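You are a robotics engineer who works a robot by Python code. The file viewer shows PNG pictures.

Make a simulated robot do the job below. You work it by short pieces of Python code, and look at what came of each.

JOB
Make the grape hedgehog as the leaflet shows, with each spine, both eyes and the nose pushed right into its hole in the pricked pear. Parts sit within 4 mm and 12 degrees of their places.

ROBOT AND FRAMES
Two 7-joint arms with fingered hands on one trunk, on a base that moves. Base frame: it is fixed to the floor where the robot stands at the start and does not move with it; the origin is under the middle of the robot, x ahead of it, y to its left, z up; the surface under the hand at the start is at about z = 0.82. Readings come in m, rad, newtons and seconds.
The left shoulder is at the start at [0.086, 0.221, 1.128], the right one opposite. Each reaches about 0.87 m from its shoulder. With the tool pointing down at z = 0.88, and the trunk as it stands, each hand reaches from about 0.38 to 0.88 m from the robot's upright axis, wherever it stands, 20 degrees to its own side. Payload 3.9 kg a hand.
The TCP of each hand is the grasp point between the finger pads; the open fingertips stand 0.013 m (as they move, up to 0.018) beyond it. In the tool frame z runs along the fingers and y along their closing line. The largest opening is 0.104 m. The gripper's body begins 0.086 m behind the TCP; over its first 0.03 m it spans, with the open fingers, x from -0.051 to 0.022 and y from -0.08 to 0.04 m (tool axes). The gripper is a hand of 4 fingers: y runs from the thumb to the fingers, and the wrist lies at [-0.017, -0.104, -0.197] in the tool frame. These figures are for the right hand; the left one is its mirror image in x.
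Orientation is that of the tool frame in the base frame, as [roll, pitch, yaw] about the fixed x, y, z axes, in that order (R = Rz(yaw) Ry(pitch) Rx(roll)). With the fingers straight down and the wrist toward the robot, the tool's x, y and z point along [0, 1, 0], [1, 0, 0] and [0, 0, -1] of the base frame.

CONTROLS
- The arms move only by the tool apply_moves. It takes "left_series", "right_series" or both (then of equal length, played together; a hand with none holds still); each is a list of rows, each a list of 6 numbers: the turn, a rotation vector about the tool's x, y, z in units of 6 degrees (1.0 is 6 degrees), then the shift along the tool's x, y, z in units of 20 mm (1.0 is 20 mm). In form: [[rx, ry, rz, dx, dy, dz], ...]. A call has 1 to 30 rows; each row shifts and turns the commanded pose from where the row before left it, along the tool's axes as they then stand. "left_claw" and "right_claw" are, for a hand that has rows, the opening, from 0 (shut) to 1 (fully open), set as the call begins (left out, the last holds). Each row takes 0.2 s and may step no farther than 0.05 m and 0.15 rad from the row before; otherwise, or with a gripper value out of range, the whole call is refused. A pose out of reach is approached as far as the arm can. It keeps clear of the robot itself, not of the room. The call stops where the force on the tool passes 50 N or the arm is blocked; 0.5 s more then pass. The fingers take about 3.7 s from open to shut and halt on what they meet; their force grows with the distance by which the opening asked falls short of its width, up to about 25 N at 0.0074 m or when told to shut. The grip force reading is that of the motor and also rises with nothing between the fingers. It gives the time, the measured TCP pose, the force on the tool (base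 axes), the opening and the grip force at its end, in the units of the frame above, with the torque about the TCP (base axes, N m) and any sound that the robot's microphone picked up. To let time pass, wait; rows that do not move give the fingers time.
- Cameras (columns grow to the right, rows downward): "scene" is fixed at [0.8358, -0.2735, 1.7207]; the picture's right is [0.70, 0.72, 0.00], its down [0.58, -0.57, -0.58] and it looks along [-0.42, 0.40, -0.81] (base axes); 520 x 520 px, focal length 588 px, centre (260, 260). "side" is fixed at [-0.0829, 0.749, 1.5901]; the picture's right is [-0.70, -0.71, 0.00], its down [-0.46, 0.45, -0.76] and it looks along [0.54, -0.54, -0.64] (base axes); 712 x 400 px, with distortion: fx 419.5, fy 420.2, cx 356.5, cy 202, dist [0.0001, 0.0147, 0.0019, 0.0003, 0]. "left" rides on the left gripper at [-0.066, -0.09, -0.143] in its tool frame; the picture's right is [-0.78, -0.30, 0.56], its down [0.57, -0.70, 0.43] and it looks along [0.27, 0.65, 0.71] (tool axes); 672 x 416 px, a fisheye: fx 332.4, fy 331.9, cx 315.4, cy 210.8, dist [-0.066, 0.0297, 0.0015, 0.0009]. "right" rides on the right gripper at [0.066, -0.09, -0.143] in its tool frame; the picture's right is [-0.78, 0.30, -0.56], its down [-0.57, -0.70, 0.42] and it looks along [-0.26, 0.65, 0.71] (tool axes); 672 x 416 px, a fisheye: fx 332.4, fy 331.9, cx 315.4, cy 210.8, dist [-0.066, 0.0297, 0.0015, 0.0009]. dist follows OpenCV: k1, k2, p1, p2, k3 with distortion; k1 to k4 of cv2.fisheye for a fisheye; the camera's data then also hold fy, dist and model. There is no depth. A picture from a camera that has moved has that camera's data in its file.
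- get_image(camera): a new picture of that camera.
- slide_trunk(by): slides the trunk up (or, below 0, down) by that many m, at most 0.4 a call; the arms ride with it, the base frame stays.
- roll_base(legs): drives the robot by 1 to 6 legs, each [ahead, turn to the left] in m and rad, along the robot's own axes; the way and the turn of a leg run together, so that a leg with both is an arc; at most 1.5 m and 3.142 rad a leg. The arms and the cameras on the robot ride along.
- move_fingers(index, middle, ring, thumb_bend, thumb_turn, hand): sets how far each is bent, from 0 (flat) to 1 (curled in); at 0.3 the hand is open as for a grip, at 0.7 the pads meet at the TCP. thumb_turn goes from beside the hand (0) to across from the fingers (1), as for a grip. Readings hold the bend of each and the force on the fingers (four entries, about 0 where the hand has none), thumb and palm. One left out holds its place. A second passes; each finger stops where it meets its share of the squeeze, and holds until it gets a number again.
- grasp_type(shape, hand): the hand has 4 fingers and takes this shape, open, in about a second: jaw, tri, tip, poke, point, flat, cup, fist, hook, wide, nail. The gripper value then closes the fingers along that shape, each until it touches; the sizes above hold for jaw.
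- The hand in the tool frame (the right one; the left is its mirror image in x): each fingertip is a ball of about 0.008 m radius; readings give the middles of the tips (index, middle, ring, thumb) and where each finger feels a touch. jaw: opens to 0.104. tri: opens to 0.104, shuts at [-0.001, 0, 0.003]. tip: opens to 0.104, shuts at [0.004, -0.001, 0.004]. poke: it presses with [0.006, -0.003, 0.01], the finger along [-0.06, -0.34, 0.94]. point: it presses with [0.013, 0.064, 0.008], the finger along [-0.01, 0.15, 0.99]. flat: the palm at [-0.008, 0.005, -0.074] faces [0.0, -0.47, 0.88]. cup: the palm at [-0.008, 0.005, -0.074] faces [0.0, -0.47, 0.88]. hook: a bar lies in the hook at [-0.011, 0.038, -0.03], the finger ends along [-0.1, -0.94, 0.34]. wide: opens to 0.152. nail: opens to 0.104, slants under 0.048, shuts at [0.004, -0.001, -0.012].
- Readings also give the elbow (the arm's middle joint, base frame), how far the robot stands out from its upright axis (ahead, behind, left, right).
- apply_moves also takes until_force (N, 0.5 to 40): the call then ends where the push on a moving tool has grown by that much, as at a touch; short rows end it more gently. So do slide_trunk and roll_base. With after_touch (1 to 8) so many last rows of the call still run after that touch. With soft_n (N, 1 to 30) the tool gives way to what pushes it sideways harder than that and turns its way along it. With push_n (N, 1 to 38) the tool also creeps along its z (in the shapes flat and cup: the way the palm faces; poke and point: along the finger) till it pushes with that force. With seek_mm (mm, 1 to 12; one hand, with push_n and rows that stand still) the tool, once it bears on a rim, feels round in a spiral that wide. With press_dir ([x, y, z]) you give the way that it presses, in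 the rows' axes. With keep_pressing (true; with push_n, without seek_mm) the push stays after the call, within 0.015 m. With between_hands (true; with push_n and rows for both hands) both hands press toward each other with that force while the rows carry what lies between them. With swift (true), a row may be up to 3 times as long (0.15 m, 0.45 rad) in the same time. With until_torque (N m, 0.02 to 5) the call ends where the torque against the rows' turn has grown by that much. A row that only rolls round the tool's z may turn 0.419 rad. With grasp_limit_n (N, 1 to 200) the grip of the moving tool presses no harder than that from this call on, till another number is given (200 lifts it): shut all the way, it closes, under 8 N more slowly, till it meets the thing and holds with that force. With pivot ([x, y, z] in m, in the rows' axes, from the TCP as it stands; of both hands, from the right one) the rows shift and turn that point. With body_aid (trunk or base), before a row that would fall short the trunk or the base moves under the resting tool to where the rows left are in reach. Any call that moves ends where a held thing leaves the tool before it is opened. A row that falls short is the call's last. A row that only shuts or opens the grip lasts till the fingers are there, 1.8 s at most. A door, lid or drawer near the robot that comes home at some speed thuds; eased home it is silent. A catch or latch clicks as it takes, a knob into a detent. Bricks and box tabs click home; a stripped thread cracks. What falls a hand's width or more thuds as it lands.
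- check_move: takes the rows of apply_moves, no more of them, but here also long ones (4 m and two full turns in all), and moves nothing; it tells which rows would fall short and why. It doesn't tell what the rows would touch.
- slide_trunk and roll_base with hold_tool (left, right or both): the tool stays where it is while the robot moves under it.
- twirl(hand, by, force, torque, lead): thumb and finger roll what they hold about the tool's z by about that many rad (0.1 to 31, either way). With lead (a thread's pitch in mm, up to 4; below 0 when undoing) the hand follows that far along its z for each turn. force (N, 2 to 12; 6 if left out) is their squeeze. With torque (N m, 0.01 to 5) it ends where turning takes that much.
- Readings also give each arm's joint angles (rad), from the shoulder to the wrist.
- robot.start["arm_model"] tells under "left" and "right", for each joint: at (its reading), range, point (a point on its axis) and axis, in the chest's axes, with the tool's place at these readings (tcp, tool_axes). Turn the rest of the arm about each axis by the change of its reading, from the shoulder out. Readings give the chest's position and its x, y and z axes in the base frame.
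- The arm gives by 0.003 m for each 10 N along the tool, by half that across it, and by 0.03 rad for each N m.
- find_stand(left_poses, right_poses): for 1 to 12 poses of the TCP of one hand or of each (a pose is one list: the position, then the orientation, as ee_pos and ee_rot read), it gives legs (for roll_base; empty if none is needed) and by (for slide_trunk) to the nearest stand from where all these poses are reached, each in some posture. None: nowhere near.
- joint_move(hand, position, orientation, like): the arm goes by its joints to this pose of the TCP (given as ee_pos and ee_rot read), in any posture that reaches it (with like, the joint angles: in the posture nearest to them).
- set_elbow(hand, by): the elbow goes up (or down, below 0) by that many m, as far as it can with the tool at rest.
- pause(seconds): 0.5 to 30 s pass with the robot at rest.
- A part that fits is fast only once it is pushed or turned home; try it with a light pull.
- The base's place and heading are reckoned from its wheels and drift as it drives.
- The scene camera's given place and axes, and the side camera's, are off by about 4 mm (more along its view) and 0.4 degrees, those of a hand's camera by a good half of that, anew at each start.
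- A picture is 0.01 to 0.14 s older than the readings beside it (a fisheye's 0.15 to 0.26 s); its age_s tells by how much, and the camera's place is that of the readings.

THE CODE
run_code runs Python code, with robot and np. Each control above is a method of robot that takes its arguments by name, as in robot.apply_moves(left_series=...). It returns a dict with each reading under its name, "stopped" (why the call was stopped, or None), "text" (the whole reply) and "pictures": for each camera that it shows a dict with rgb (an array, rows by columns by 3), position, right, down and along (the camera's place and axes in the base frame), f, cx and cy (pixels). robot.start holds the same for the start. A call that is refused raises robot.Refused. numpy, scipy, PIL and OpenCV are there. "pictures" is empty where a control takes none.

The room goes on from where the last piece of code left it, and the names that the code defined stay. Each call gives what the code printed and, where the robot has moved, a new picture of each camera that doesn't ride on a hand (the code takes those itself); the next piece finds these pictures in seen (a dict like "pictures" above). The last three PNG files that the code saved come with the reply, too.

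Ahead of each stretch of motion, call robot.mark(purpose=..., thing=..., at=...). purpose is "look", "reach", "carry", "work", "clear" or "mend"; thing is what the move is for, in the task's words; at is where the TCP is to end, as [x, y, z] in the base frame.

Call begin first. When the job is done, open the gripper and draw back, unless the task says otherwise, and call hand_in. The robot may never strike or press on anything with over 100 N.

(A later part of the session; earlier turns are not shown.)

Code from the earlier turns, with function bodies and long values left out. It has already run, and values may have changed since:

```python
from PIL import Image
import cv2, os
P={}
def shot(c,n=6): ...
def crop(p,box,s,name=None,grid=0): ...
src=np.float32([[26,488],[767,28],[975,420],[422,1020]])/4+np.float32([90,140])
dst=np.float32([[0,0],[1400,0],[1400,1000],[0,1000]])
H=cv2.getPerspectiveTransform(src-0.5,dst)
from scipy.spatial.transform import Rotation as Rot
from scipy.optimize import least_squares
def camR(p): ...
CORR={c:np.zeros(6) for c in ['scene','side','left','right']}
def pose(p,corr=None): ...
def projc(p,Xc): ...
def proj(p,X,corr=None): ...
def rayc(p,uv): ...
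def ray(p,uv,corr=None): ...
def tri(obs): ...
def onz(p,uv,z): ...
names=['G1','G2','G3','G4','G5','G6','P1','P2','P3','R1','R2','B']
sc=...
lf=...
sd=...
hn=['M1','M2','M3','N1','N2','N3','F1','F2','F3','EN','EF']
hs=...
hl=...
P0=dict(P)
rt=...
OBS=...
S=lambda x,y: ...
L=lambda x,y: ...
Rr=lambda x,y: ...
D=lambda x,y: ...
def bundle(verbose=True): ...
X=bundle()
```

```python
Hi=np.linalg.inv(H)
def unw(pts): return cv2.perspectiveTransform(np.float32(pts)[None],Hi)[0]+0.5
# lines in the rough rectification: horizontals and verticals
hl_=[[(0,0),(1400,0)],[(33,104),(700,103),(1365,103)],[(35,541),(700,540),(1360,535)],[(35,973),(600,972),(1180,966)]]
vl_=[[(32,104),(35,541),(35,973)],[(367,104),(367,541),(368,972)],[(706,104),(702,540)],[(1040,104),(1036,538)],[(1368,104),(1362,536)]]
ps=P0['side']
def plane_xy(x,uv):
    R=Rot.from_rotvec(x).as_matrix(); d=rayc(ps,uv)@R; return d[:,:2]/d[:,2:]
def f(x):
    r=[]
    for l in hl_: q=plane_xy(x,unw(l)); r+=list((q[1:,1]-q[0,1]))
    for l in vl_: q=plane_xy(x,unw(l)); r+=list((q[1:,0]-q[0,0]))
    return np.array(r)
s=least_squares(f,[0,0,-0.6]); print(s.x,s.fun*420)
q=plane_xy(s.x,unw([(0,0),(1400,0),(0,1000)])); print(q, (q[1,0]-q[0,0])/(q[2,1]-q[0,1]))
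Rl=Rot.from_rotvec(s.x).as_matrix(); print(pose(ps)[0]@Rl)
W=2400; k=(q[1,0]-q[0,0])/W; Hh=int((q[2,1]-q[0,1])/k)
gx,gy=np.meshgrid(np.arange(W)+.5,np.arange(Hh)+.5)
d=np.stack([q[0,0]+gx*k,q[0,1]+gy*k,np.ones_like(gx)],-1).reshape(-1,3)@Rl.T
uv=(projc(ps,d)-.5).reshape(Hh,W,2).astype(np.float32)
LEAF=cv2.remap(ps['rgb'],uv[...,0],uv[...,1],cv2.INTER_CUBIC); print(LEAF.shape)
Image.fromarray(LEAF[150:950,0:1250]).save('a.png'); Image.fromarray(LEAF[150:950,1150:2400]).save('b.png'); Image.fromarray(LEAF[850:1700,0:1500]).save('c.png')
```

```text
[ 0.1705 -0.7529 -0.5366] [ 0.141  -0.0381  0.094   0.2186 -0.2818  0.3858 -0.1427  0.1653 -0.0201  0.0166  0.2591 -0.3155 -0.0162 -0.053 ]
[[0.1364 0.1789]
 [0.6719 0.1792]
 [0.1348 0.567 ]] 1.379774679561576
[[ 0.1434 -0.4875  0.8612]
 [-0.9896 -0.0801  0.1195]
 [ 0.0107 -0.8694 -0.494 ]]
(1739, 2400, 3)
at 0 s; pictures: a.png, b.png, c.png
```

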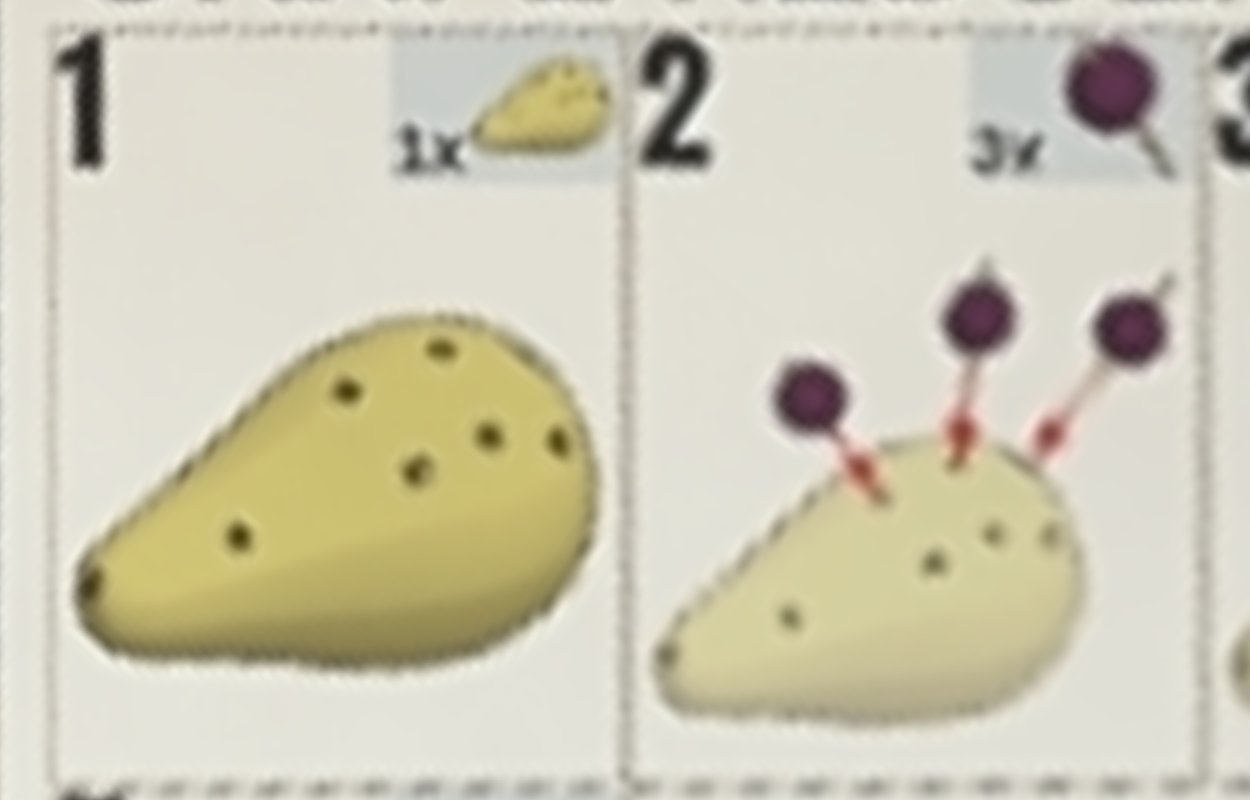

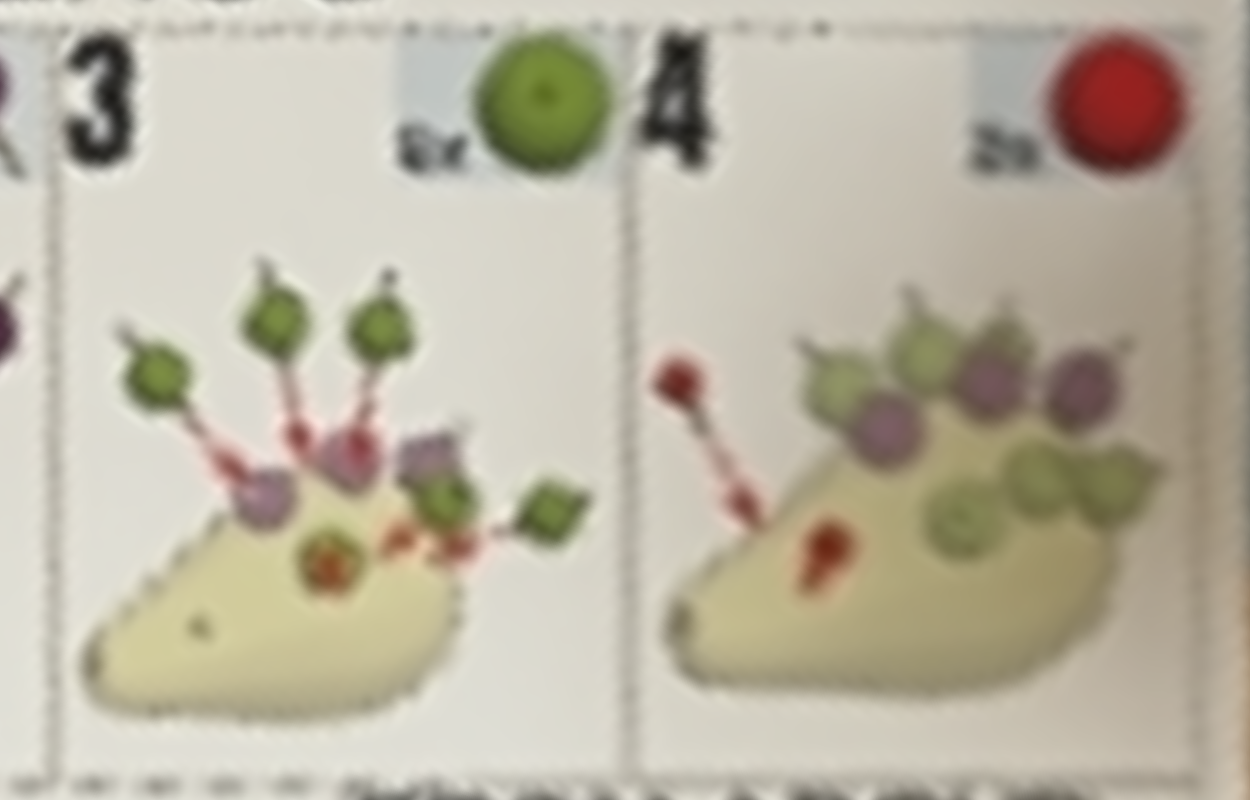

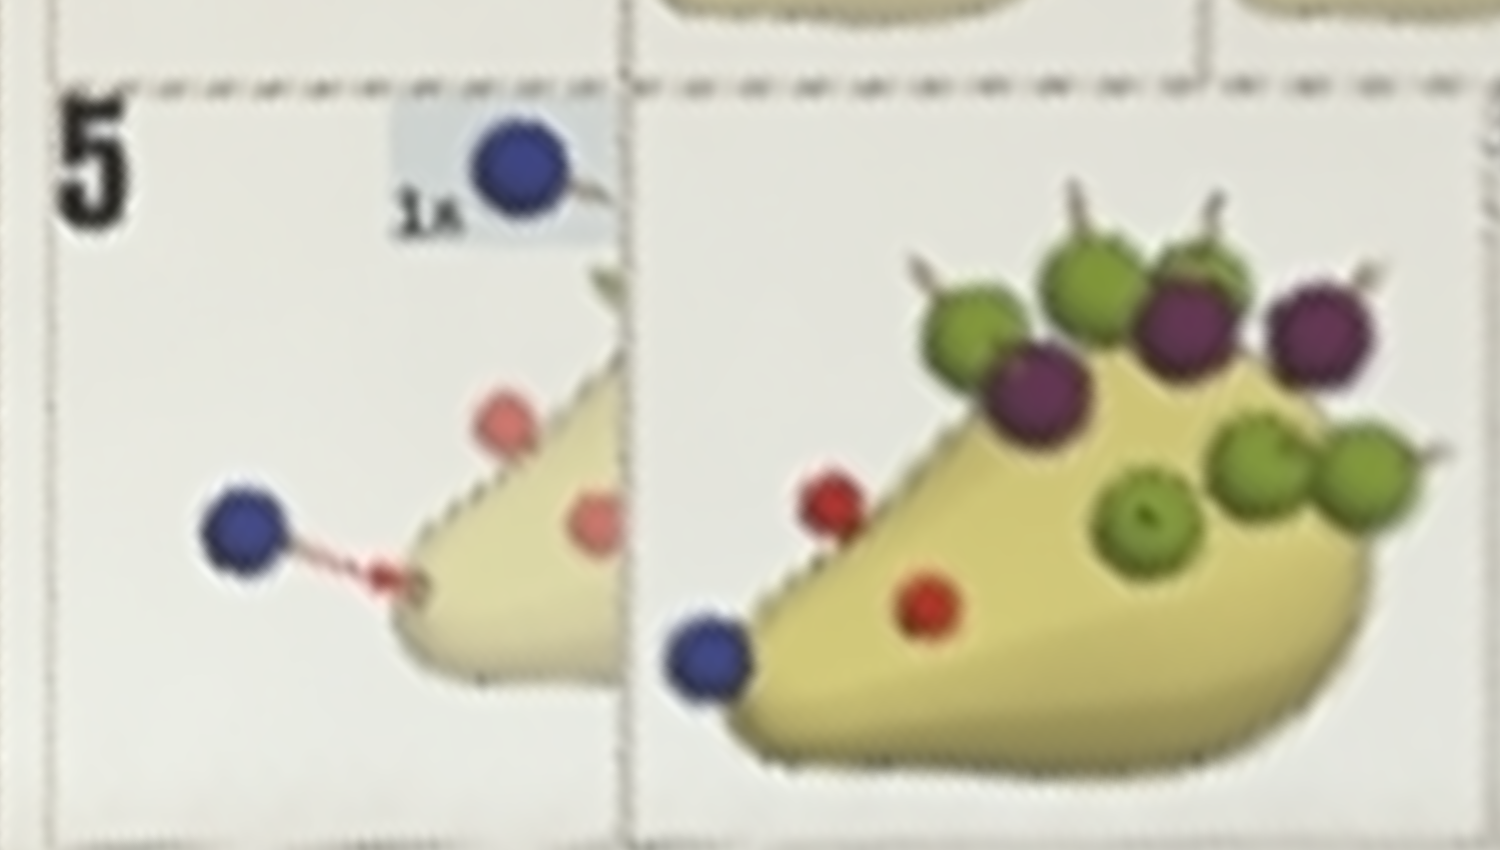

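```python
Image.fromarray(LEAF[850:1700,1400:2400]).save('a.png')
yaw_p=np.arctan2(*(sum(X[b]-X[a] for a,b in [('N1','F1'),('N2','F2'),('N3','F3'),('EN','EF')])[[1,0]]))
print(np.degrees(yaw_p), np.degrees(np.arctan2(*(X['P3']+X['B']-X['G1']-X['G4'])[[1,0]])))
vv=np.array([np.cos(yaw_p),np.sin(yaw_p),0]); uu=np.array([-vv[1],vv[0],0]); ez=np.array([0,0,1.])
Rp=np.stack([vv,uu,ez],1); Op=np.array([*X['M2'][:2],0.835])
Hp={n:(X[n]-Op)@Rp for n in hn}
for n in hn: print(n,Hp[n]*1000)
LO=[] # panel, kind, name, xy
def add(pn,kind,d,off=(0,0)):
    for n,xy in d.items(): LO.append((pn,kind,n,np.array(xy,float)+off))
add(0,'h',dict(M1=(346,391),M2=(441,349),N1=(417,471),N2=(489,437),N3=(558,441),EN=(239,537),NO=(91,584)))
add(1,'h',dict(M1=(880,496),M2=(957,461),N1=(934,563),N2=(993,534),N3=(1050,537),EN=(790,617),NO=(667,656)))
add(1,'e',dict(M1=(811,397),M2=(979,317),M3=(1130,330)))
add(2,'h',dict(EN=(199,627),NO=(93,662)))
add(2,'c',dict(M1=(264,499),M2=(351,461),M3=(428,463)))
add(2,'e',dict(F1=(158,376),F2=(276,322),F3=(381,329),N1=(330,563),N2=(444,502),N3=(549,514)))
add(3,'h',dict(NO=(680,622)))
add(3,'c',dict(M1=(886,430),M2=(989,385),M3=(1082,390),N1=(965,520),N2=(1043,480),N3=(1114,486),F1=(842,390),F2=(928,354)))
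add(3,'e',dict(EF=(678,382),EN=(829,546)))
add(4,'h',dict(NO=(415,587))); add(4,'c',dict(EF=(505,424),EN=(599,523))); add(4,'e',dict(NO=(244,531)))
add(5,'c',dict(NO=(709,659),EF=(832,504),EN=(928,606),M1=(1038,395),M2=(1186,329),M3=(1320,336),N1=(1147,523),N2=(1261,466),N3=(1364,476),F1=(975,337),F2=(1096,287),F3=(1199,292)))
add(5,'t',dict(F1=(911,257),F2=(1072,180),F3=(1220,192),M3=(1381,262),N3=(1450,450),N1=(1147,515)))
def dirs(a):
    D={}
    for i,n in enumerate(['M1','M2','M3','NO']): D[n]=np.array([0,np.sin(a[i]),np.cos(a[i])])
    for i,(n,m) in enumerate([('N1','F1'),('N2','F2'),('N3','F3'),('EN','EF')]):
        p,l=a[4+2*i:6+2*i]; d=np.array([np.cos(p)*np.sin(l),np.sin(p),np.cos(p)*np.cos(l)]); D[m]=d; D[n]=d*[-1,1,1]
    return D
nose_l=np.array([133,778])/8+[405,275]
def lf_(x,ret=False):
    az,el,kp=x[:3]; D=dirs(x[3:15]); sg,se,sn,t,e1,e2,e3,e4=x[15:23]; no=np.array([0,x[23],x[24]]); pan=x[25:].reshape(6,3)
    w=np.array([-np.cos(el)*np.cos(az),np.cos(el)*np.sin(az),np.sin(el)]); r_=np.cross(ez,w); r_/=np.linalg.norm(r_); up=np.cross(w,r_)
    res=[]
    for pn,kind,n,xy in LO:
        h=no if n=='NO' else Hp[n]; s0={'E':se}.get(n[0],sg) if n!='NO' else sn
        p=h+D[n]*{'h':0,'c':s0,'t':t,'e':s0+[0,e1,e2,e3,e4,0][pn]}[kind]-[0,0.025,0.04]
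        res+=list((np.array([p@r_,-p@up])/(1-kp*(p@w))*pan[pn,0]*1000+pan[pn,1:]-xy)/2)
    res+=list((proj(P0['left'],Op+Rp@no)[0]-nose_l)/0.4)
    res+=[(e2-e1)/0.002,(e3-e1)/0.01,(e4-e1)/0.01]
    return np.array(res)
x0=np.r_[0.4,0.6,0,0.3,-0.2,-0.6,1.0,0.3,.7,-.1,.7,-.5,.7,.3,.6,.01,.006,.008,.03,.03,.03,.03,.03,.085,.03,np.array([[5,350,500],[4,880,580],[3.5,280,600],[4,900,550],[5,700,500],[5,1050,550]]).ravel()]
s=least_squares(lf_,x0,x_scale='jac'); x=s.x; sdv=np.sqrt(np.diag(np.linalg.inv(s.jac.T@s.jac)))
print('rms',np.sqrt(np.mean(s.fun**2))); print(np.degrees(x[:2]),x[2]); print(np.degrees(x[3:15]),np.degrees(sdv[3:15])); print(x[15:25]*1000,sdv[15:25]*1000); print(x[25:].reshape(6,3))
Dp=dirs(x[3:15]); xleaf=x
for n in Dp: print(n,Dp[n],np.degrees(np.arccos(Dp[n][2])))
```

```text
8.765117853934186 9.11960526031198
M1 [-0.0991 23.0949 61.3619]
M2 [ 0.      0.     62.9038]
M3 [  0.3056 -20.8107  53.2829]
N1 [-22.5042  19.39    52.8203]
N2 [-21.6926   1.3064  55.0516]
N3 [-22.4579 -14.9946  48.3248]
F1 [23.2361 19.4604 53.5478]
F2 [22.1371  1.1583 55.6274]
F3 [ 23.2552 -15.1211  47.8109]
EN [-12.1556  56.9732  43.27  ]
EF [12.5633 57.1775 42.9449]
rms 0.6582691193144545
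[29.996  38.4151] -0.1477778265923195
[ 26.4332  -9.0047 -44.1847  52.8623  19.8372  41.6981  -7.7069  38.2675 -35.0562  49.3176  11.6828  38.5402] [0.671  0.7827 0.8739 0.7432 0.4758 0.7072 0.6374 0.7861 0.718  0.786  0.7269 0.8302]
[10.1696  6.2174  7.9917 27.8667 35.0993 33.7508 34.7803 35.6933 86.1045 33.589 ] [0.3612 0.3544 0.6625 0.4793 0.6428 0.5643 0.6819 1.1457 0.3053 0.3275]
[[   4.7278  340.201   471.498 ]
 [   3.8823  872.0835  562.3736]
 [   3.4273  272.4828  577.6924]
 [   4.0803  895.947   523.8273]
 [   5.7494  718.2334  449.993 ]
 [   5.8716 1050.4626  530.2308]]
M1 [0.     0.4452 0.8955] 26.433234204975943
M2 [ 0.     -0.1565  0.9877] 9.0047163481461
M3 [ 0.     -0.697   0.7171] 44.18470400071399
NO [0.     0.7972 0.6037] 52.862309012225865
F1 [0.6257 0.3393 0.7024] 45.38381202497473
N1 [-0.6257  0.3393  0.7024] 45.38381202497473
F2 [ 0.6137 -0.1341  0.778 ] 38.91892423187892
N2 [-0.6137 -0.1341  0.778 ] 38.91892423187892
F3 [ 0.6208 -0.5744  0.5336] 57.75033918437776
N3 [-0.6208 -0.5744  0.5336] 57.75033918437776
EF [0.6102 0.2025 0.766 ] 40.00684515927409
EN [-0.6102  0.2025  0.766 ] 40.00684515927409
at 0 s; pictures: a.png
```

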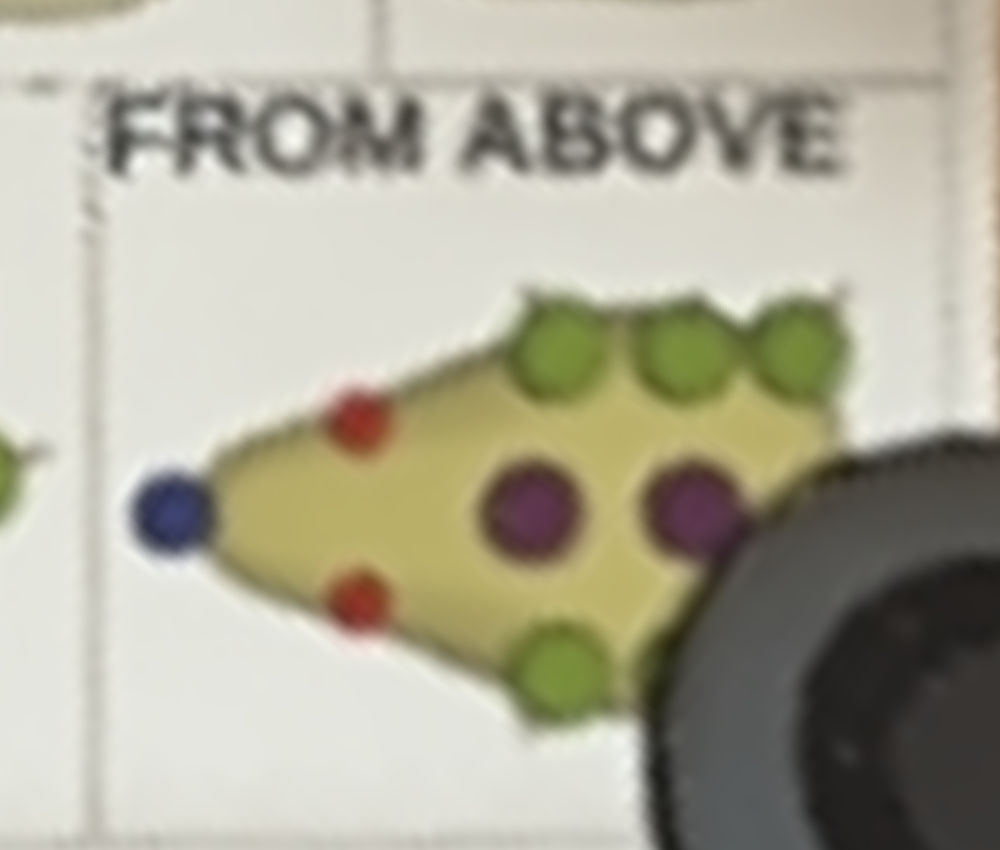

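```python
AM=robot.start['arm_model']; CH=np.array(robot.start['chest position'])
def fk(h,q,allp=False):
    m=AM[h]; R=np.eye(3); t=np.zeros(3); pts=[]; axs=[]
    for i in range(7):
        p=np.array(m['point'][i]); a=np.array(m['axis'][i]); a=a/np.linalg.norm(a)
        pts.append(R@p+t+CH); axs.append(R@a)
        Ri=cv2.Rodrigues(a*(q[i]-m['at'][i]))[0]; t=t+R@(p-Ri@p); R=R@Ri
    p=R@np.array(m['tcp'])+t+CH; Rt=R@np.array(m['tool_axes']).T
    return (p,Rt,np.array(pts),np.array(axs)) if allp else (p,Rt)
def ik(h,p,R,q0,it=60):
    q=np.array(q0,float); rg=np.array(AM[h]['range']); mid=rg.mean(1); half=(rg[:,1]-rg[:,0])/2
    for k in range(it):
        pc,Rc,pts,axs=fk(h,q,True); e=np.r_[p-pc,0.3*Rot.from_matrix(R@Rc.T).as_rotvec()]
        J=np.r_[np.cross(axs,pc-pts).T,0.3*axs.T]; Ji=J.T@np.linalg.inv(J@J.T+1e-4*np.eye(6))
        g=-((q-mid)/half)**5*(0.15 if k<it-10 else 0)
        dq=Ji@e+(np.eye(7)-Ji@J)@g; dq*=min(1,0.2/(np.abs(dq).max()+1e-9)); q=np.clip(q+dq,rg[:,0],rg[:,1])
    return q,np.linalg.norm(e),np.min(half-np.abs(q-mid))
Hp['NO']=np.array([0,xleaf[23],xleaf[24]])
for a,b in [('N1','F1'),('N2','F2'),('N3','F3'),('EN','EF')]:
    m=(Hp[b]+Hp[a]*[-1,1,1])/2; Hp[b]=m; Hp[a]=m*[-1,1,1]
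for a in ['M1','M2','M3']: Hp[a][0]=0
Op=Op+vv*0.0002
rad=lambda n:0.0075 if n in('NO','B') else 0.0055 if n[0] in 'ER' else 0.0095
Cp={n:Hp[n]+Dp[n]*(rad(n)+0.0006) for n in Hp}
def unit(v): v=np.array(v,float); return v/np.linalg.norm(v)
R0=np.array([[0,1,0],[1,0,0],[0,0,-1.]])
def Rz(a): return Rot.from_euler('z',a,degrees=True).as_matrix()
def Ry(a): return Rot.from_euler('y',a,degrees=True).as_matrix()
def Rx(a): return Rot.from_euler('x',a,degrees=True).as_matrix()
def align(a,b):
    a=unit(a);b=unit(b);c=np.cross(a,b);s=np.linalg.norm(c)
    return np.eye(3) if s<1e-9 else Rot.from_rotvec(c/s*np.arctan2(s,a@b)).as_matrix()
def Rins_p(n,yaw): return align(ez,Dp[n])@Rz(yaw)@R0
order=['M1','M2','M3','N3','N2','N1','F1','F2','F3']
qr=robot.start['right_joint angles']; ql=robot.start['left_joint angles']
for i,n in enumerate(order):
    out=[]
    for yaw in range(-10,91,10):
        R=Rins_p(n,yaw); cl=[np.linalg.norm(Cp[n]+sg*R[:,1]*w-Cp[m])-0.0175 for m in order[:i] for sg in(1,-1) for w in (.0175,.021)]
        q,e,mg=ik('right',Op+Rp@Cp[n],Rp@R,qr)
        out.append(f'{yaw}:{min(cl+[.02])*1000:.1f}/{mg:.2f}{"!" if e>.002 else ""}')
    print(n,' '.join(out))
print(robot.check_move(right_series=[[0,0,-5,5,0,10]]))
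```

```text
M1 -10:20.0/0.39 0:20.0/0.46 10:20.0/0.53 20:20.0/0.58 30:20.0/0.45 40:20.0/0.22 50:20.0/0.00! 60:20.0/0.00! 70:20.0/0.00! 80:20.0/0.00! 90:20.0/0.00!
M2 -10:14.0/0.86 0:16.6/0.87 10:14.0/0.88 20:11.2/0.84 30:8.3/0.57 40:5.4/0.23 50:2.1/0.00! 60:-1.2/0.00! 70:-4.2/0.00! 80:-6.4/0.00! 90:-7.3/0.00!
M3 -10:13.8/0.75 0:16.4/0.79 10:13.8/0.83 20:11.1/0.43 30:8.4/0.00! 40:5.6/0.00! 50:2.5/0.00! 60:-0.6/0.00! 70:-3.3/0.00! 80:-5.3/0.00! 90:-6.1/0.00!
N3 -10:-4.2/0.00! 0:-2.7/0.00 10:-0.3/0.00 20:2.7/0.05 30:5.9/0.10 40:6.3/0.14 50:7.3/0.17 60:9.2/0.15 70:11.6/0.13 80:14.4/0.10 90:13.6/0.08
N2 -10:-5.2/0.41 0:-5.5/0.29 10:-4.4/0.16 20:-2.1/0.01 30:-0.9/0.00! 40:-3.9/0.00! 50:-7.1/0.00! 60:-10.3/0.08 70:-12.7/0.19 80:-12.7/0.29 90:-10.3/0.36
N1 -10:-2.2/0.26 0:-4.0/0.31 10:-4.5/0.38 20:-3.7/0.45 30:-1.6/0.45 40:0.9/0.43 50:-2.0/0.45 60:-4.7/0.53 70:-7.7/0.60 80:-10.0/0.32 90:-11.0/0.00!
F1 -10:-4.5/0.00! 0:-4.0/0.00! 10:-2.2/0.00! 20:0.5/0.00! 30:3.6/0.00! 40:5.7/0.00! 50:6.1/0.00! 60:7.5/0.00! 70:9.6/0.00! 80:12.2/0.00! 90:15.1/0.00!
F2 -10:-4.4/0.43 0:-5.5/0.44 10:-5.2/0.28 20:-3.5/0.10 30:-1.0/0.00! 40:-2.0/0.00! 50:-4.9/0.00! 60:-8.2/0.00! 70:-11.1/0.00! 80:-12.5/0.00! 90:-11.4/0.00!
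F3 -10:-0.3/0.59 0:-2.7/0.42 10:-4.2/0.23 20:-4.4/0.03 30:-3.2/0.00! 40:-1.0/0.00! 50:-0.3/0.00! 60:-3.0/0.00! 70:-5.6/0.00! 80:-8.2/0.00! 90:-9.9/0.00!
{'stopped': None, 'text': 'every row is in reach\nright fingertips at the last pose, as now bent (base frame): [[0.604, -0.094, 0.959], [0.616, -0.113, 0.958], [0.628, -0.134, 0.962], [0.507, -0.164, 0.961]]', 'every row is in reach': '', 'right fingertips at the last pose, as now bent (base frame)': [[0.604, -0.094, 0.959], [0.616, -0.113, 0.958], [0.628, -0.134, 0.962], [0.507, -0.164, 0.961]], 'pictures': {}}
at 0 s; pictures: scene, side
```

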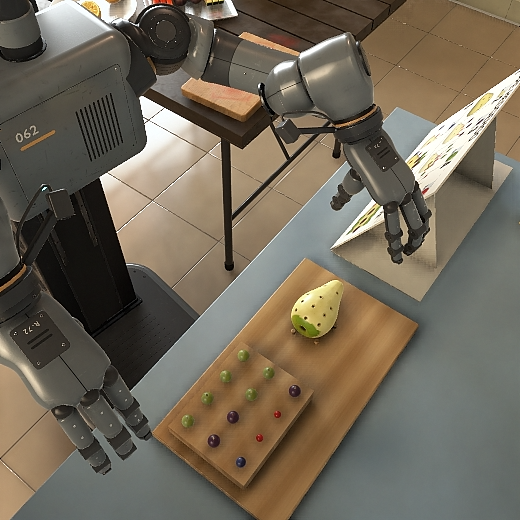

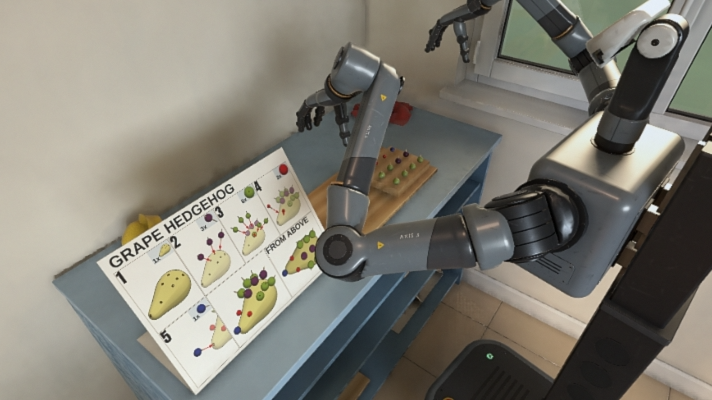

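```python
import time
t0=time.time()
qr2=np.array(qr)+[0,0,0,0,np.pi,-2*qr[5],np.pi]
CH0=CH.copy()
for dz in [0,0.12]:
  CH=CH0+[0,0,dz]
  for h,q0,tag in [('right',qr,'A'),('right',qr2,'B'),('left',ql,'L')]:
    print(dz,tag)
    for n in order+['EN','EF']:
        out=[]
        for yaw in [-45,-30,-15,0,15,30,45]:
            R=Rins_p(n,yaw); q,e,mg=ik(h,Op+Rp@Cp[n],Rp@R,q0,40)
            rg=np.array(AM[h]['range']); j=np.argmin(np.minimum(q-rg[:,0],rg[:,1]-q))
            out.append(f'{yaw}:{mg:.2f}j{j+1}{"!" if e>.002 else " "}')
        print(' ',n,' '.join(out))
CH=CH0.copy(); print(time.time()-t0)
```

```text
0 A
  M1 -45:0.08j2  -30:0.24j2  -15:0.36j2  0:0.47j2  15:0.56j2  30:0.44j7  45:0.10j7 
  M2 -45:0.49j6  -30:0.60j6  -15:0.73j6  0:0.77j5  15:0.82j5  30:0.52j7  45:0.05j7 
  M3 -45:0.83j6  -30:0.76j5  -15:0.71j5  0:0.76j5  15:0.63j7  30:0.00j7! 45:0.00j7!
  N3 -45:0.09j5  -30:0.00j5! -15:0.00j5! 0:0.00j5! 15:0.01j5  30:0.10j5  45:0.16j5 
  N2 -45:0.41j6  -30:0.46j6  -15:0.33j5  0:0.16j5  15:0.00j5! 30:0.00j5! 45:0.00j5!
  N1 -45:0.14j2  -30:0.20j2  -15:0.27j2  0:0.36j2  15:0.44j5  30:0.36j5  45:0.36j5 
  F1 -45:0.00j5! -30:0.00j5! -15:0.00j5! 0:0.00j5! 15:0.00j7! 30:0.01j7! 45:0.00j4!
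  F2 -45:0.11j6! -30:0.00j4! -15:0.37j4  0:0.44j7  15:0.19j7  30:0.00j7! 45:0.00j7!
  F3 -45:0.25j4  -30:0.47j6  -15:0.59j6  0:0.42j7  15:0.13j7  30:0.00j7! 45:0.00j7!
  EN -45:0.14j2  -30:0.20j2  -15:0.27j2  0:0.35j2  15:0.38j5  30:0.29j5  45:0.26j5 
  EF -45:0.00j2! -30:0.00j5! -15:0.00j5! 0:0.10j5! 15:0.10j7! 30:0.00j4! 45:0.00j4!
0 B
  M1 -45:0.09j6  -30:0.18j6  -15:0.27j6  0:0.37j6  15:0.47j6  30:0.56j6  45:0.63j6 
  M2 -45:0.30j6  -30:0.38j6  -15:0.49j6  0:0.62j6  15:0.63j4  30:0.64j4  45:0.67j4 
  M3 -45:0.59j6  -30:0.55j4  -15:0.53j4  0:0.53j4  15:0.55j4  30:0.59j4  45:0.65j4 
  N3 -45:0.57j4  -30:0.58j4  -15:0.60j4  0:0.64j4  15:0.62j2  30:0.64j4  45:0.61j4 
  N2 -45:0.16j6  -30:0.30j6  -15:0.46j6  0:0.59j4  15:0.54j4  30:0.50j4  45:0.47j4 
  N1 -45:0.00j6! -30:0.04j6  -15:0.12j6  0:0.23j6  15:0.35j6  30:0.48j6  45:0.60j4 
  F1 -45:0.00j2! -30:0.00j2! -15:0.15j2! 0:0.16j2! 15:0.17j2! 30:0.17j2! 45:0.17j2!
  F2 -45:0.11j2! -30:0.30j6  -15:0.42j6  0:0.51j6  15:0.57j6  30:0.60j6  45:0.59j2 
  F3 -45:0.35j6  -30:0.48j6  -15:0.59j6  0:0.67j6  15:0.73j6  30:0.71j2  45:0.65j2 
  EN -45:0.00j6  -30:0.09j6  -15:0.21j6  0:0.34j6  15:0.48j6  30:0.64j6  45:0.70j4 
  EF -45:0.00j2! -30:0.00j2! -15:0.00j2! 0:0.17j2! 15:0.20j2! 30:0.21j2! 45:0.21j2!
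0 L
  M1 -45:0.33j4  -30:0.27j4  -15:0.22j4  0:0.21j4  15:0.21j4  30:0.23j4  45:0.26j4 
  M2 -45:0.33j4  -30:0.30j4  -15:0.29j4  0:0.30j4  15:0.19j6  30:0.13j6  45:0.12j6 
  M3 -45:0.37j6  -30:0.30j6  -15:0.21j6  0:0.15j6  15:0.11j6  30:0.00j6  45:0.00j6!
  N3 -45:0.29j4  -30:0.29j6  -15:0.28j6  0:0.28j6  15:0.30j6  30:0.29j6  45:0.24j6 
  N2 -45:0.10j4  -30:0.14j4  -15:0.19j4  0:0.27j4  15:0.35j4  30:0.33j6  45:0.30j6 
  N1 -45:0.19j4  -30:0.20j4  -15:0.21j4  0:0.21j4  15:0.21j4  30:0.22j4  45:0.24j4 
  F1 -45:0.52j6  -30:0.54j6  -15:0.52j6  0:0.48j6  15:0.42j6  30:0.35j6  45:0.29j6 
  F2 -45:0.42j6  -30:0.43j6  -15:0.40j6  0:0.35j6  15:0.30j6  30:0.25j6  45:0.19j6 
  F3 -45:0.22j6  -30:0.23j6  -15:0.22j6  0:0.18j6  15:0.13j6  30:0.05j6  45:0.00j6!
  EN -45:0.18j4  -30:0.20j4  -15:0.21j4  0:0.21j4  15:0.22j4  30:0.24j4  45:0.28j4 
  EF -45:0.50j6  -30:0.52j6  -15:0.51j6  0:0.47j6  15:0.40j6  30:0.34j6  45:0.28j6 
0.12 A
  M1 -45:0.00j2! -30:0.04j2  -15:0.19j2  0:0.32j2  15:0.42j2  30:0.49j2  45:0.15j7 
  M2 -45:0.60j2  -30:0.69j2  -15:0.63j5  0:0.58j5  15:0.62j5  30:0.62j7  45:0.01j7 
  M3 -45:0.69j5  -30:0.59j5  -15:0.55j5  0:0.68j5  15:0.22j7  30:0.00j7! 45:0.00j7!
  N3 -45:0.00j5! -30:0.00j5! -15:0.00j5! 0:0.09j5  15:0.10j7  30:0.07j7  45:0.04j7 
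  N2 -45:0.37j2  -30:0.36j5  -15:0.23j5  0:0.05j5  15:0.00j5! 30:0.00j5! 45:0.00j5!
  N1 -45:0.00j2! -30:0.02j2  -15:0.08j2  0:0.15j2  15:0.22j2  30:0.25j5  45:0.20j5 
  F1 -45:0.00j2! -30:0.00j5! -15:0.00j5! 0:0.00j5! 15:0.00j5! 30:0.00j7! 45:0.00j2!
  F2 -45:0.00j5! -30:0.20j4! -15:0.00j4! 0:0.26j4  15:0.02j7  30:0.00j7! 45:0.00j4!
  F3 -45:0.00j4! -30:0.14j4  -15:0.39j4  0:0.17j7  15:0.00j7! 30:0.00j7! 45:0.00j7!
  EN -45:0.00j2! -30:0.01j2  -15:0.07j2  0:0.14j2  15:0.21j2  30:0.17j5  45:0.09j5 
  EF -45:0.00j2! -30:0.00j2! -15:0.00j2! 0:0.00j5! 15:0.00j4! 30:0.00j4! 45:0.00j2!
0.12 B
  M1 -45:0.00j2! -30:0.11j2  -15:0.26j2  0:0.37j2  15:0.46j2  30:0.51j2  45:0.54j2 
  M2 -45:0.33j6  -30:0.44j6  -15:0.59j6  0:0.75j6  15:0.80j4  30:0.80j4  45:0.82j4 
  M3 -45:0.75j6  -30:0.75j4  -15:0.74j4  0:0.76j4  15:0.78j4  30:0.81j4  45:0.90j4 
  N3 -45:0.55j2  -30:0.58j2  -15:0.59j7  0:0.08j2  15:0.27j2  30:0.47j2  45:0.67j2 
  N2 -45:0.42j6  -30:0.53j2  -15:0.62j2  0:0.71j2  15:0.78j2  30:0.81j4  45:0.77j4 
  N1 -45:0.10j2  -30:0.22j6  -15:0.32j6  0:0.43j6  15:0.54j2  30:0.62j2  45:0.68j2 
  F1 -45:0.10j2! -30:0.00j2! -15:0.00j2! 0:0.00j2! 15:0.18j2! 30:0.19j2! 45:0.19j2!
  F2 -45:0.12j2! -30:0.11j2! -15:0.33j2  0:0.44j2  15:0.48j2  30:0.47j2  45:0.34j2 
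  F3 -45:0.24j4! -30:0.51j2  -15:0.59j2  0:0.62j2  15:0.60j2  30:0.54j2  45:0.40j2!
  EN -45:0.04j2  -30:0.16j2  -15:0.28j2  0:0.39j2  15:0.49j2  30:0.57j2  45:0.63j2 
  EF -45:0.10j2! -30:0.09j2! -15:0.00j2! 0:0.00j2! 15:0.00j2! 30:0.04j2! 45:0.22j2!
0.12 L
  M1 -45:0.50j4  -30:0.44j4  -15:0.41j4  0:0.39j4  15:0.39j4  30:0.40j4  45:0.41j6 
  M2 -45:0.47j4  -30:0.45j4  -15:0.45j4  0:0.43j6  15:0.26j6  30:0.09j6  45:0.00j6!
  M3 -45:0.41j6  -30:0.32j6  -15:0.19j6  0:0.05j6  15:0.00j6! 30:0.00j6! 45:0.00j6!
  N3 -45:0.53j6  -30:0.48j6  -15:0.42j6  0:0.37j6  15:0.31j6  30:0.25j6  45:0.19j6 
  N2 -45:0.40j4  -30:0.45j4  -15:0.50j4  0:0.56j4  15:0.58j6  30:0.47j6  45:0.40j6 
  N1 -45:0.52j4  -30:0.55j4  -15:0.58j4  0:0.59j4  15:0.56j4  30:0.53j4  45:0.52j4 
  F1 -45:0.60j6  -30:0.64j6  -15:0.63j6  0:0.58j6  15:0.50j6  30:0.42j6  45:0.33j6 
  F2 -45:0.52j6  -30:0.52j6  -15:0.48j6  0:0.42j6  15:0.34j6  30:0.25j6  45:0.18j6 
  F3 -45:0.31j6  -30:0.31j6  -15:0.27j6  0:0.20j6  15:0.12j6  30:0.16j6  45:0.04j6!
  EN -45:0.50j4  -30:0.54j4  -15:0.58j4  0:0.58j4  15:0.56j4  30:0.56j4  45:0.56j4 
  EF -45:0.59j6  -30:0.62j6  -15:0.61j6  0:0.56j6  15:0.48j6  30:0.39j6  45:0.31j6 
3.8638391494750977
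at 0 s; pictures: none, as the robot has not moved
```

```python
robot.mark(purpose='reach',thing='purple grape spine',at=[float(v) for v in X['P3']])
r=robot.grasp_type(shape='tip',hand='right'); print(r['text'])
pr=shot('right',3); crop(pr,(0,0,672,416),1.8,'a.png')
crop(shot('scene',3),(0,260,200,500),4,'b.png')
print(robot.get_image(camera='right')['text'])
```

```text
time_s: 0.9
left_ee_pos: [0.5737, 0.1931, 1.081]
left_ee_rot: [-3.14, 0.001, 1.571]
left_force: [0.8, 0.0, -0.3]
left_wrist_torque: [0.06, -0.01, 0.04]
left_grip_width: 0.1036
left_finger_force: 0.0
left_shape: jaw
left_bend: [0.3, 0.3, 0.3, 0.3, 0.98]
left_finger forces: [0.0, 0.0, 0.0, 0.1, 0.0, 0.0]
left_fingertips: [[-0.0125, 0.059, 0.0032], [0.0106, 0.0604, 0.0038], [0.0353, 0.0602, -0.0001], [0.0001, -0.0601, 0.0006]]
left_joint angles: [0.885, 0.887, -0.339, 2.086, 0.901, -1.864, 0.86]
left_elbow: [0.2939, 0.4058, 1.0488]
right_ee_pos: [0.559, -0.2339, 1.1624]
right_ee_rot: [-3.142, 0.0, 1.569]
right_force: [0.5, 0.0, 0.4]
right_wrist_torque: [-0.03, -0.02, 0.0]
right_grip_width: 0.0982
right_finger_force: 0.0
right_shape: tip
right_bend: [0.32, 0.9, 0.94, 0.3, 0.98]
right_finger forces: [0.1, 0.0, 0.0, 0.0, 0.1, 0.0]
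right_fingertips: [[0.0125, 0.0582, 0.003], [-0.011, -0.0028, -0.0419], [-0.0306, -0.0068, -0.0521], [-0.0001, -0.0592, 0.0014]]
right_joint angles: [1.189, 1.281, -0.421, 1.67, -1.836, 1.698, -2.599]
right_elbow: [0.2584, -0.4554, 1.1661]
trunk travel left (down, up): [-0.574, 0.366]
robot x, y, heading: [-0.0002, -0.0001, -0.003]
stands out: [0.652, 0.235, 0.484, 0.53]
chest position: [-0.0, 0.0002, 1.1208]
chest axes: [[1.0, 0.0, -0.0001], [0.0, 1.0, 0.0], [0.0001, 0.0, 1.0]]
taken
at 1 s; pictures: scene, side, a.png, b.png
```

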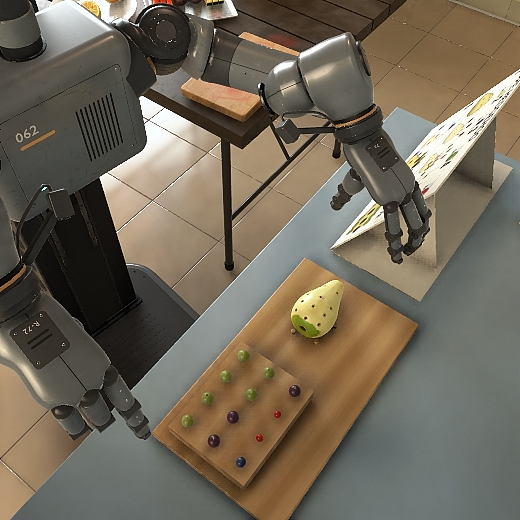

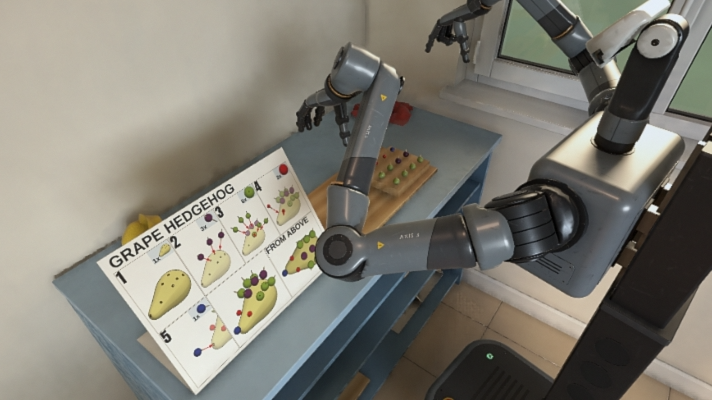

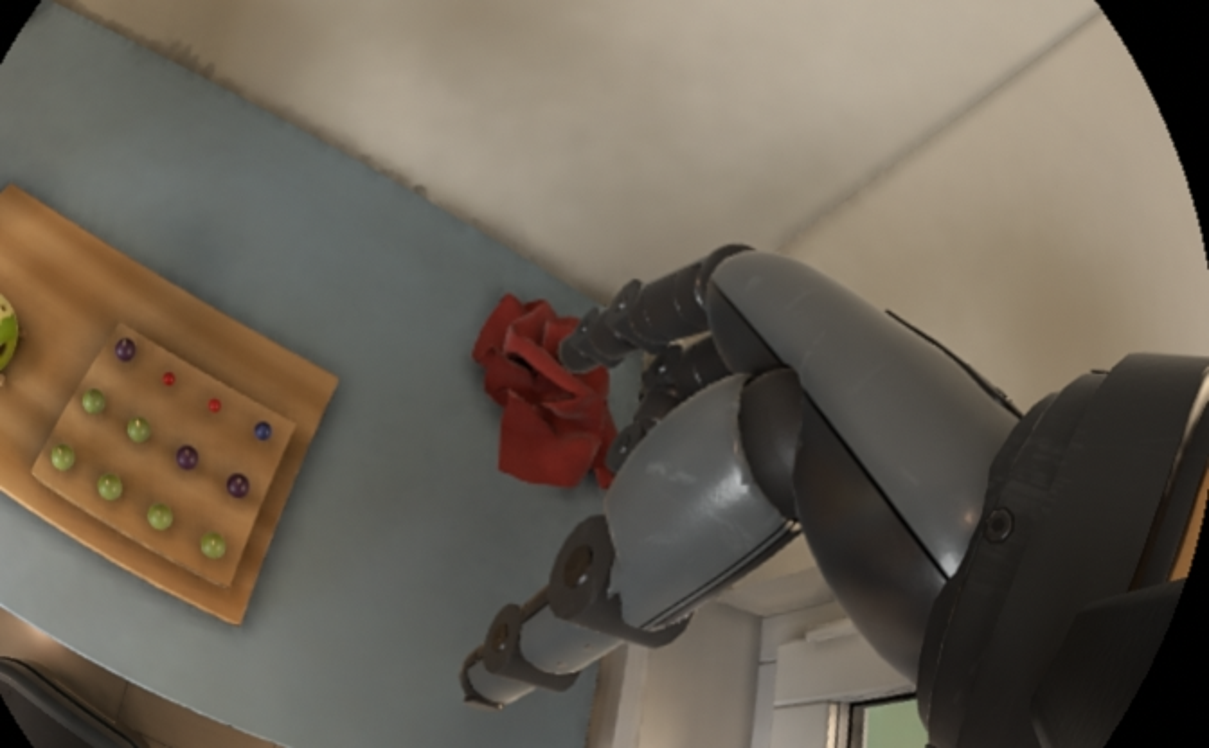

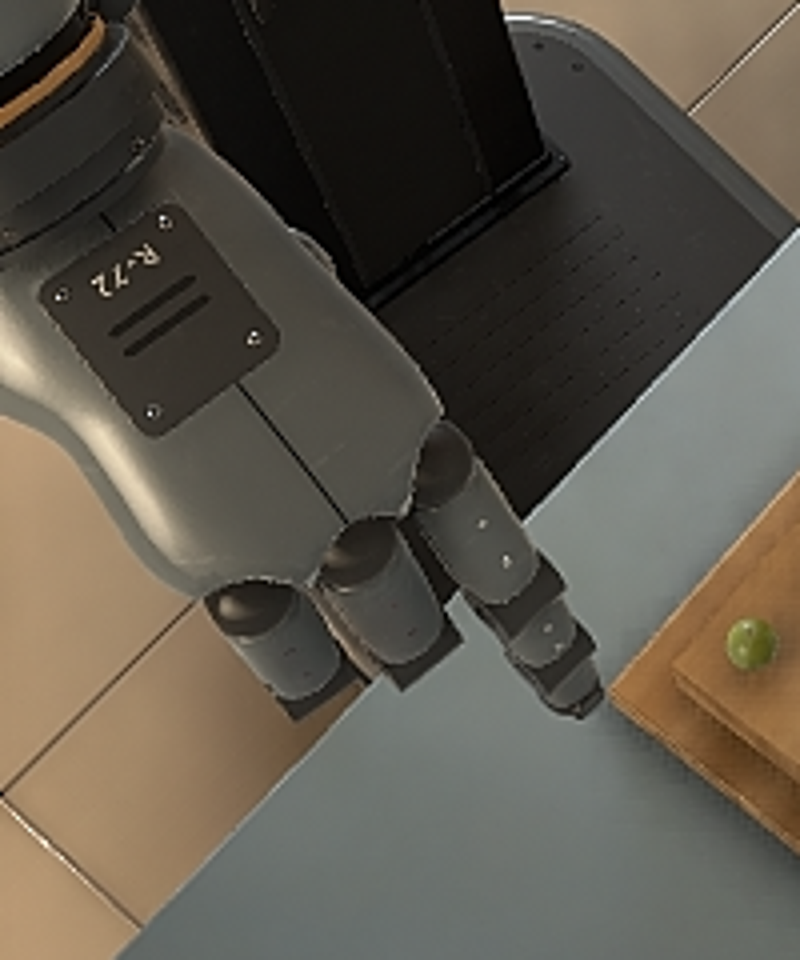

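```python
from scipy.spatial.transform import Slerp
ST=r
def meas(h,r=None):
    r=r or ST; return np.array(r[h+'_ee_pos']),Rot.from_euler('xyz',r[h+'_ee_rot']).as_matrix()
CMD={h:meas(h) for h in('left','right')}
def rows_from(start,poses):
    p,R=start; rows=[]
    for p2,R2 in poses:
        rows.append([float(v) for v in np.r_[np.degrees(Rot.from_matrix(R.T@R2).as_rotvec())/6,R.T@(p2-p)/0.02]]); p,R=p2,R2
    return rows
def path(start,end,ctrl=(),n=None,step=0.03,astep=0.11,rs=(0,1)):
    from scipy.special import comb
    pts=np.array([start[0],*ctrl,end[0]]); k=len(pts)-1; t=np.linspace(0,1,200)
    B=sum(comb(k,i)*(t**i*(1-t)**(k-i))[:,None]*pts[i] for i in range(k+1))
    s=np.r_[0,np.cumsum(np.linalg.norm(np.diff(B,axis=0),axis=1))+1e-12*np.arange(1,200)]
    ang=np.linalg.norm(Rot.from_matrix(start[1].T@end[1]).as_rotvec())/(rs[1]-rs[0])
    n=n or int(min(30,max(1,np.ceil(1.3*max(s[-1]/step,ang/astep)))))
    u=np.arange(1,n+1)/n; u=0.4*u+0.6*(3*u*u-2*u**3)
    sl=Slerp([0,1],Rot.from_matrix([start[1],end[1]]))
    return [(np.array([np.interp(a*s[-1],s,B[:,j]) for j in range(3)]),sl(np.clip((a-rs[0])/(rs[1]-rs[0]),0,1)).as_matrix()) for a in u]
def brief(h,r=None):
    r=r or ST; p,R=meas(h,r)
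    print(h,'t',r['time_s'],'stop',r['stopped'],'pos',p,'err mm',((p-CMD[h][0])*1000).round(1),'rot',np.degrees(Rot.from_matrix(CMD[h][1].T@R).as_rotvec()).round(2),'Ftool',(R.T@r[h+'_force']).round(1),'w',r[h+'_grip_width'],'gf',r[h+'_finger_force'],r[h+'_finger forces'],'tips',r[h+'_fingertips'][0],r[h+'_fingertips'][3])
    ex=[l for l in r['text'].split('\n') if l.split(':')[0] not in robot.start]
    if ex: print('  ',ex)
def play(check=False,**kw):
    ser={h:kw.pop(h) for h in('left','right') if h in kw}
    a={h+'_series':rows_from(CMD[h],ser[h]) for h in ser}
    if check: return robot.check_move(**a)['text']
    global ST
    ST=robot.apply_moves(**a,**kw)
    for h in ser: CMD[h]=ser[h][-1]; brief(h)
    return ST
def mark(pu,th,at): robot.mark(purpose=pu,thing=th,at=[round(float(v),4) for v in at])
Rg=Rp@Rz(-13)@R0
g=np.array([0.0043,0,0.004])
tgt=X['P3']-Rg@g
pa=path(CMD['right'],(tgt+[0,0,0.045],Rg),ctrl=[tgt+[0,-0.02,0.14]])
print(play(right=pa,check=True))
play(right=pa,right_claw=0.34)
A1=shot('right'); crop(A1,(0,0,672,416),2,'a.png'); print({k:v for k,v in A1.items() if k!='rgb'})
A1l=shot('left'); crop(A1l,(400,50,672,350),3.5,'b.png')
```

```text
every row is in reach
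right fingertips at the last pose, as now bent (base frame): [[0.673, 0.019, 0.917], [0.611, 0.0, 0.962], [0.606, -0.019, 0.972], [0.555, 0.015, 0.919]]
right t 4.6 stop None pos [0.6136 0.0116 0.9199] err mm [-1.6  1.1 -0.7] rot [-0.32  0.06 -0.18] Ftool [-0.7  0.9 -0.1] w 0.0344 gf 0.1 [0.0, 0.1, 0.0, 0.1, 0.1, 0.0] tips [0.0084, 0.0236, 0.0045] [0.0001, -0.0265, 0.0029]
   ["right joints allow a turn about the tool's z of: [1.745, -0.698]"]
{'position': array([0.5288, 0.0852, 1.0646]), 'right': array([ 0.2371, -0.7948,  0.5586]), 'down': array([-0.7387, -0.521 , -0.4278]), 'along': array([ 0.6309, -0.3112, -0.7107]), 'f': 332.4, 'cx': 315.4, 'cy': 210.8, 'fy': 331.9, 'dist': array([-0.066 ,  0.0297,  0.0015,  0.0009]), 'model': 'fisheye', 'age_s': 0.211, 'name': 'right'}
at 5 s; pictures: scene, side, a.png, b.png
```

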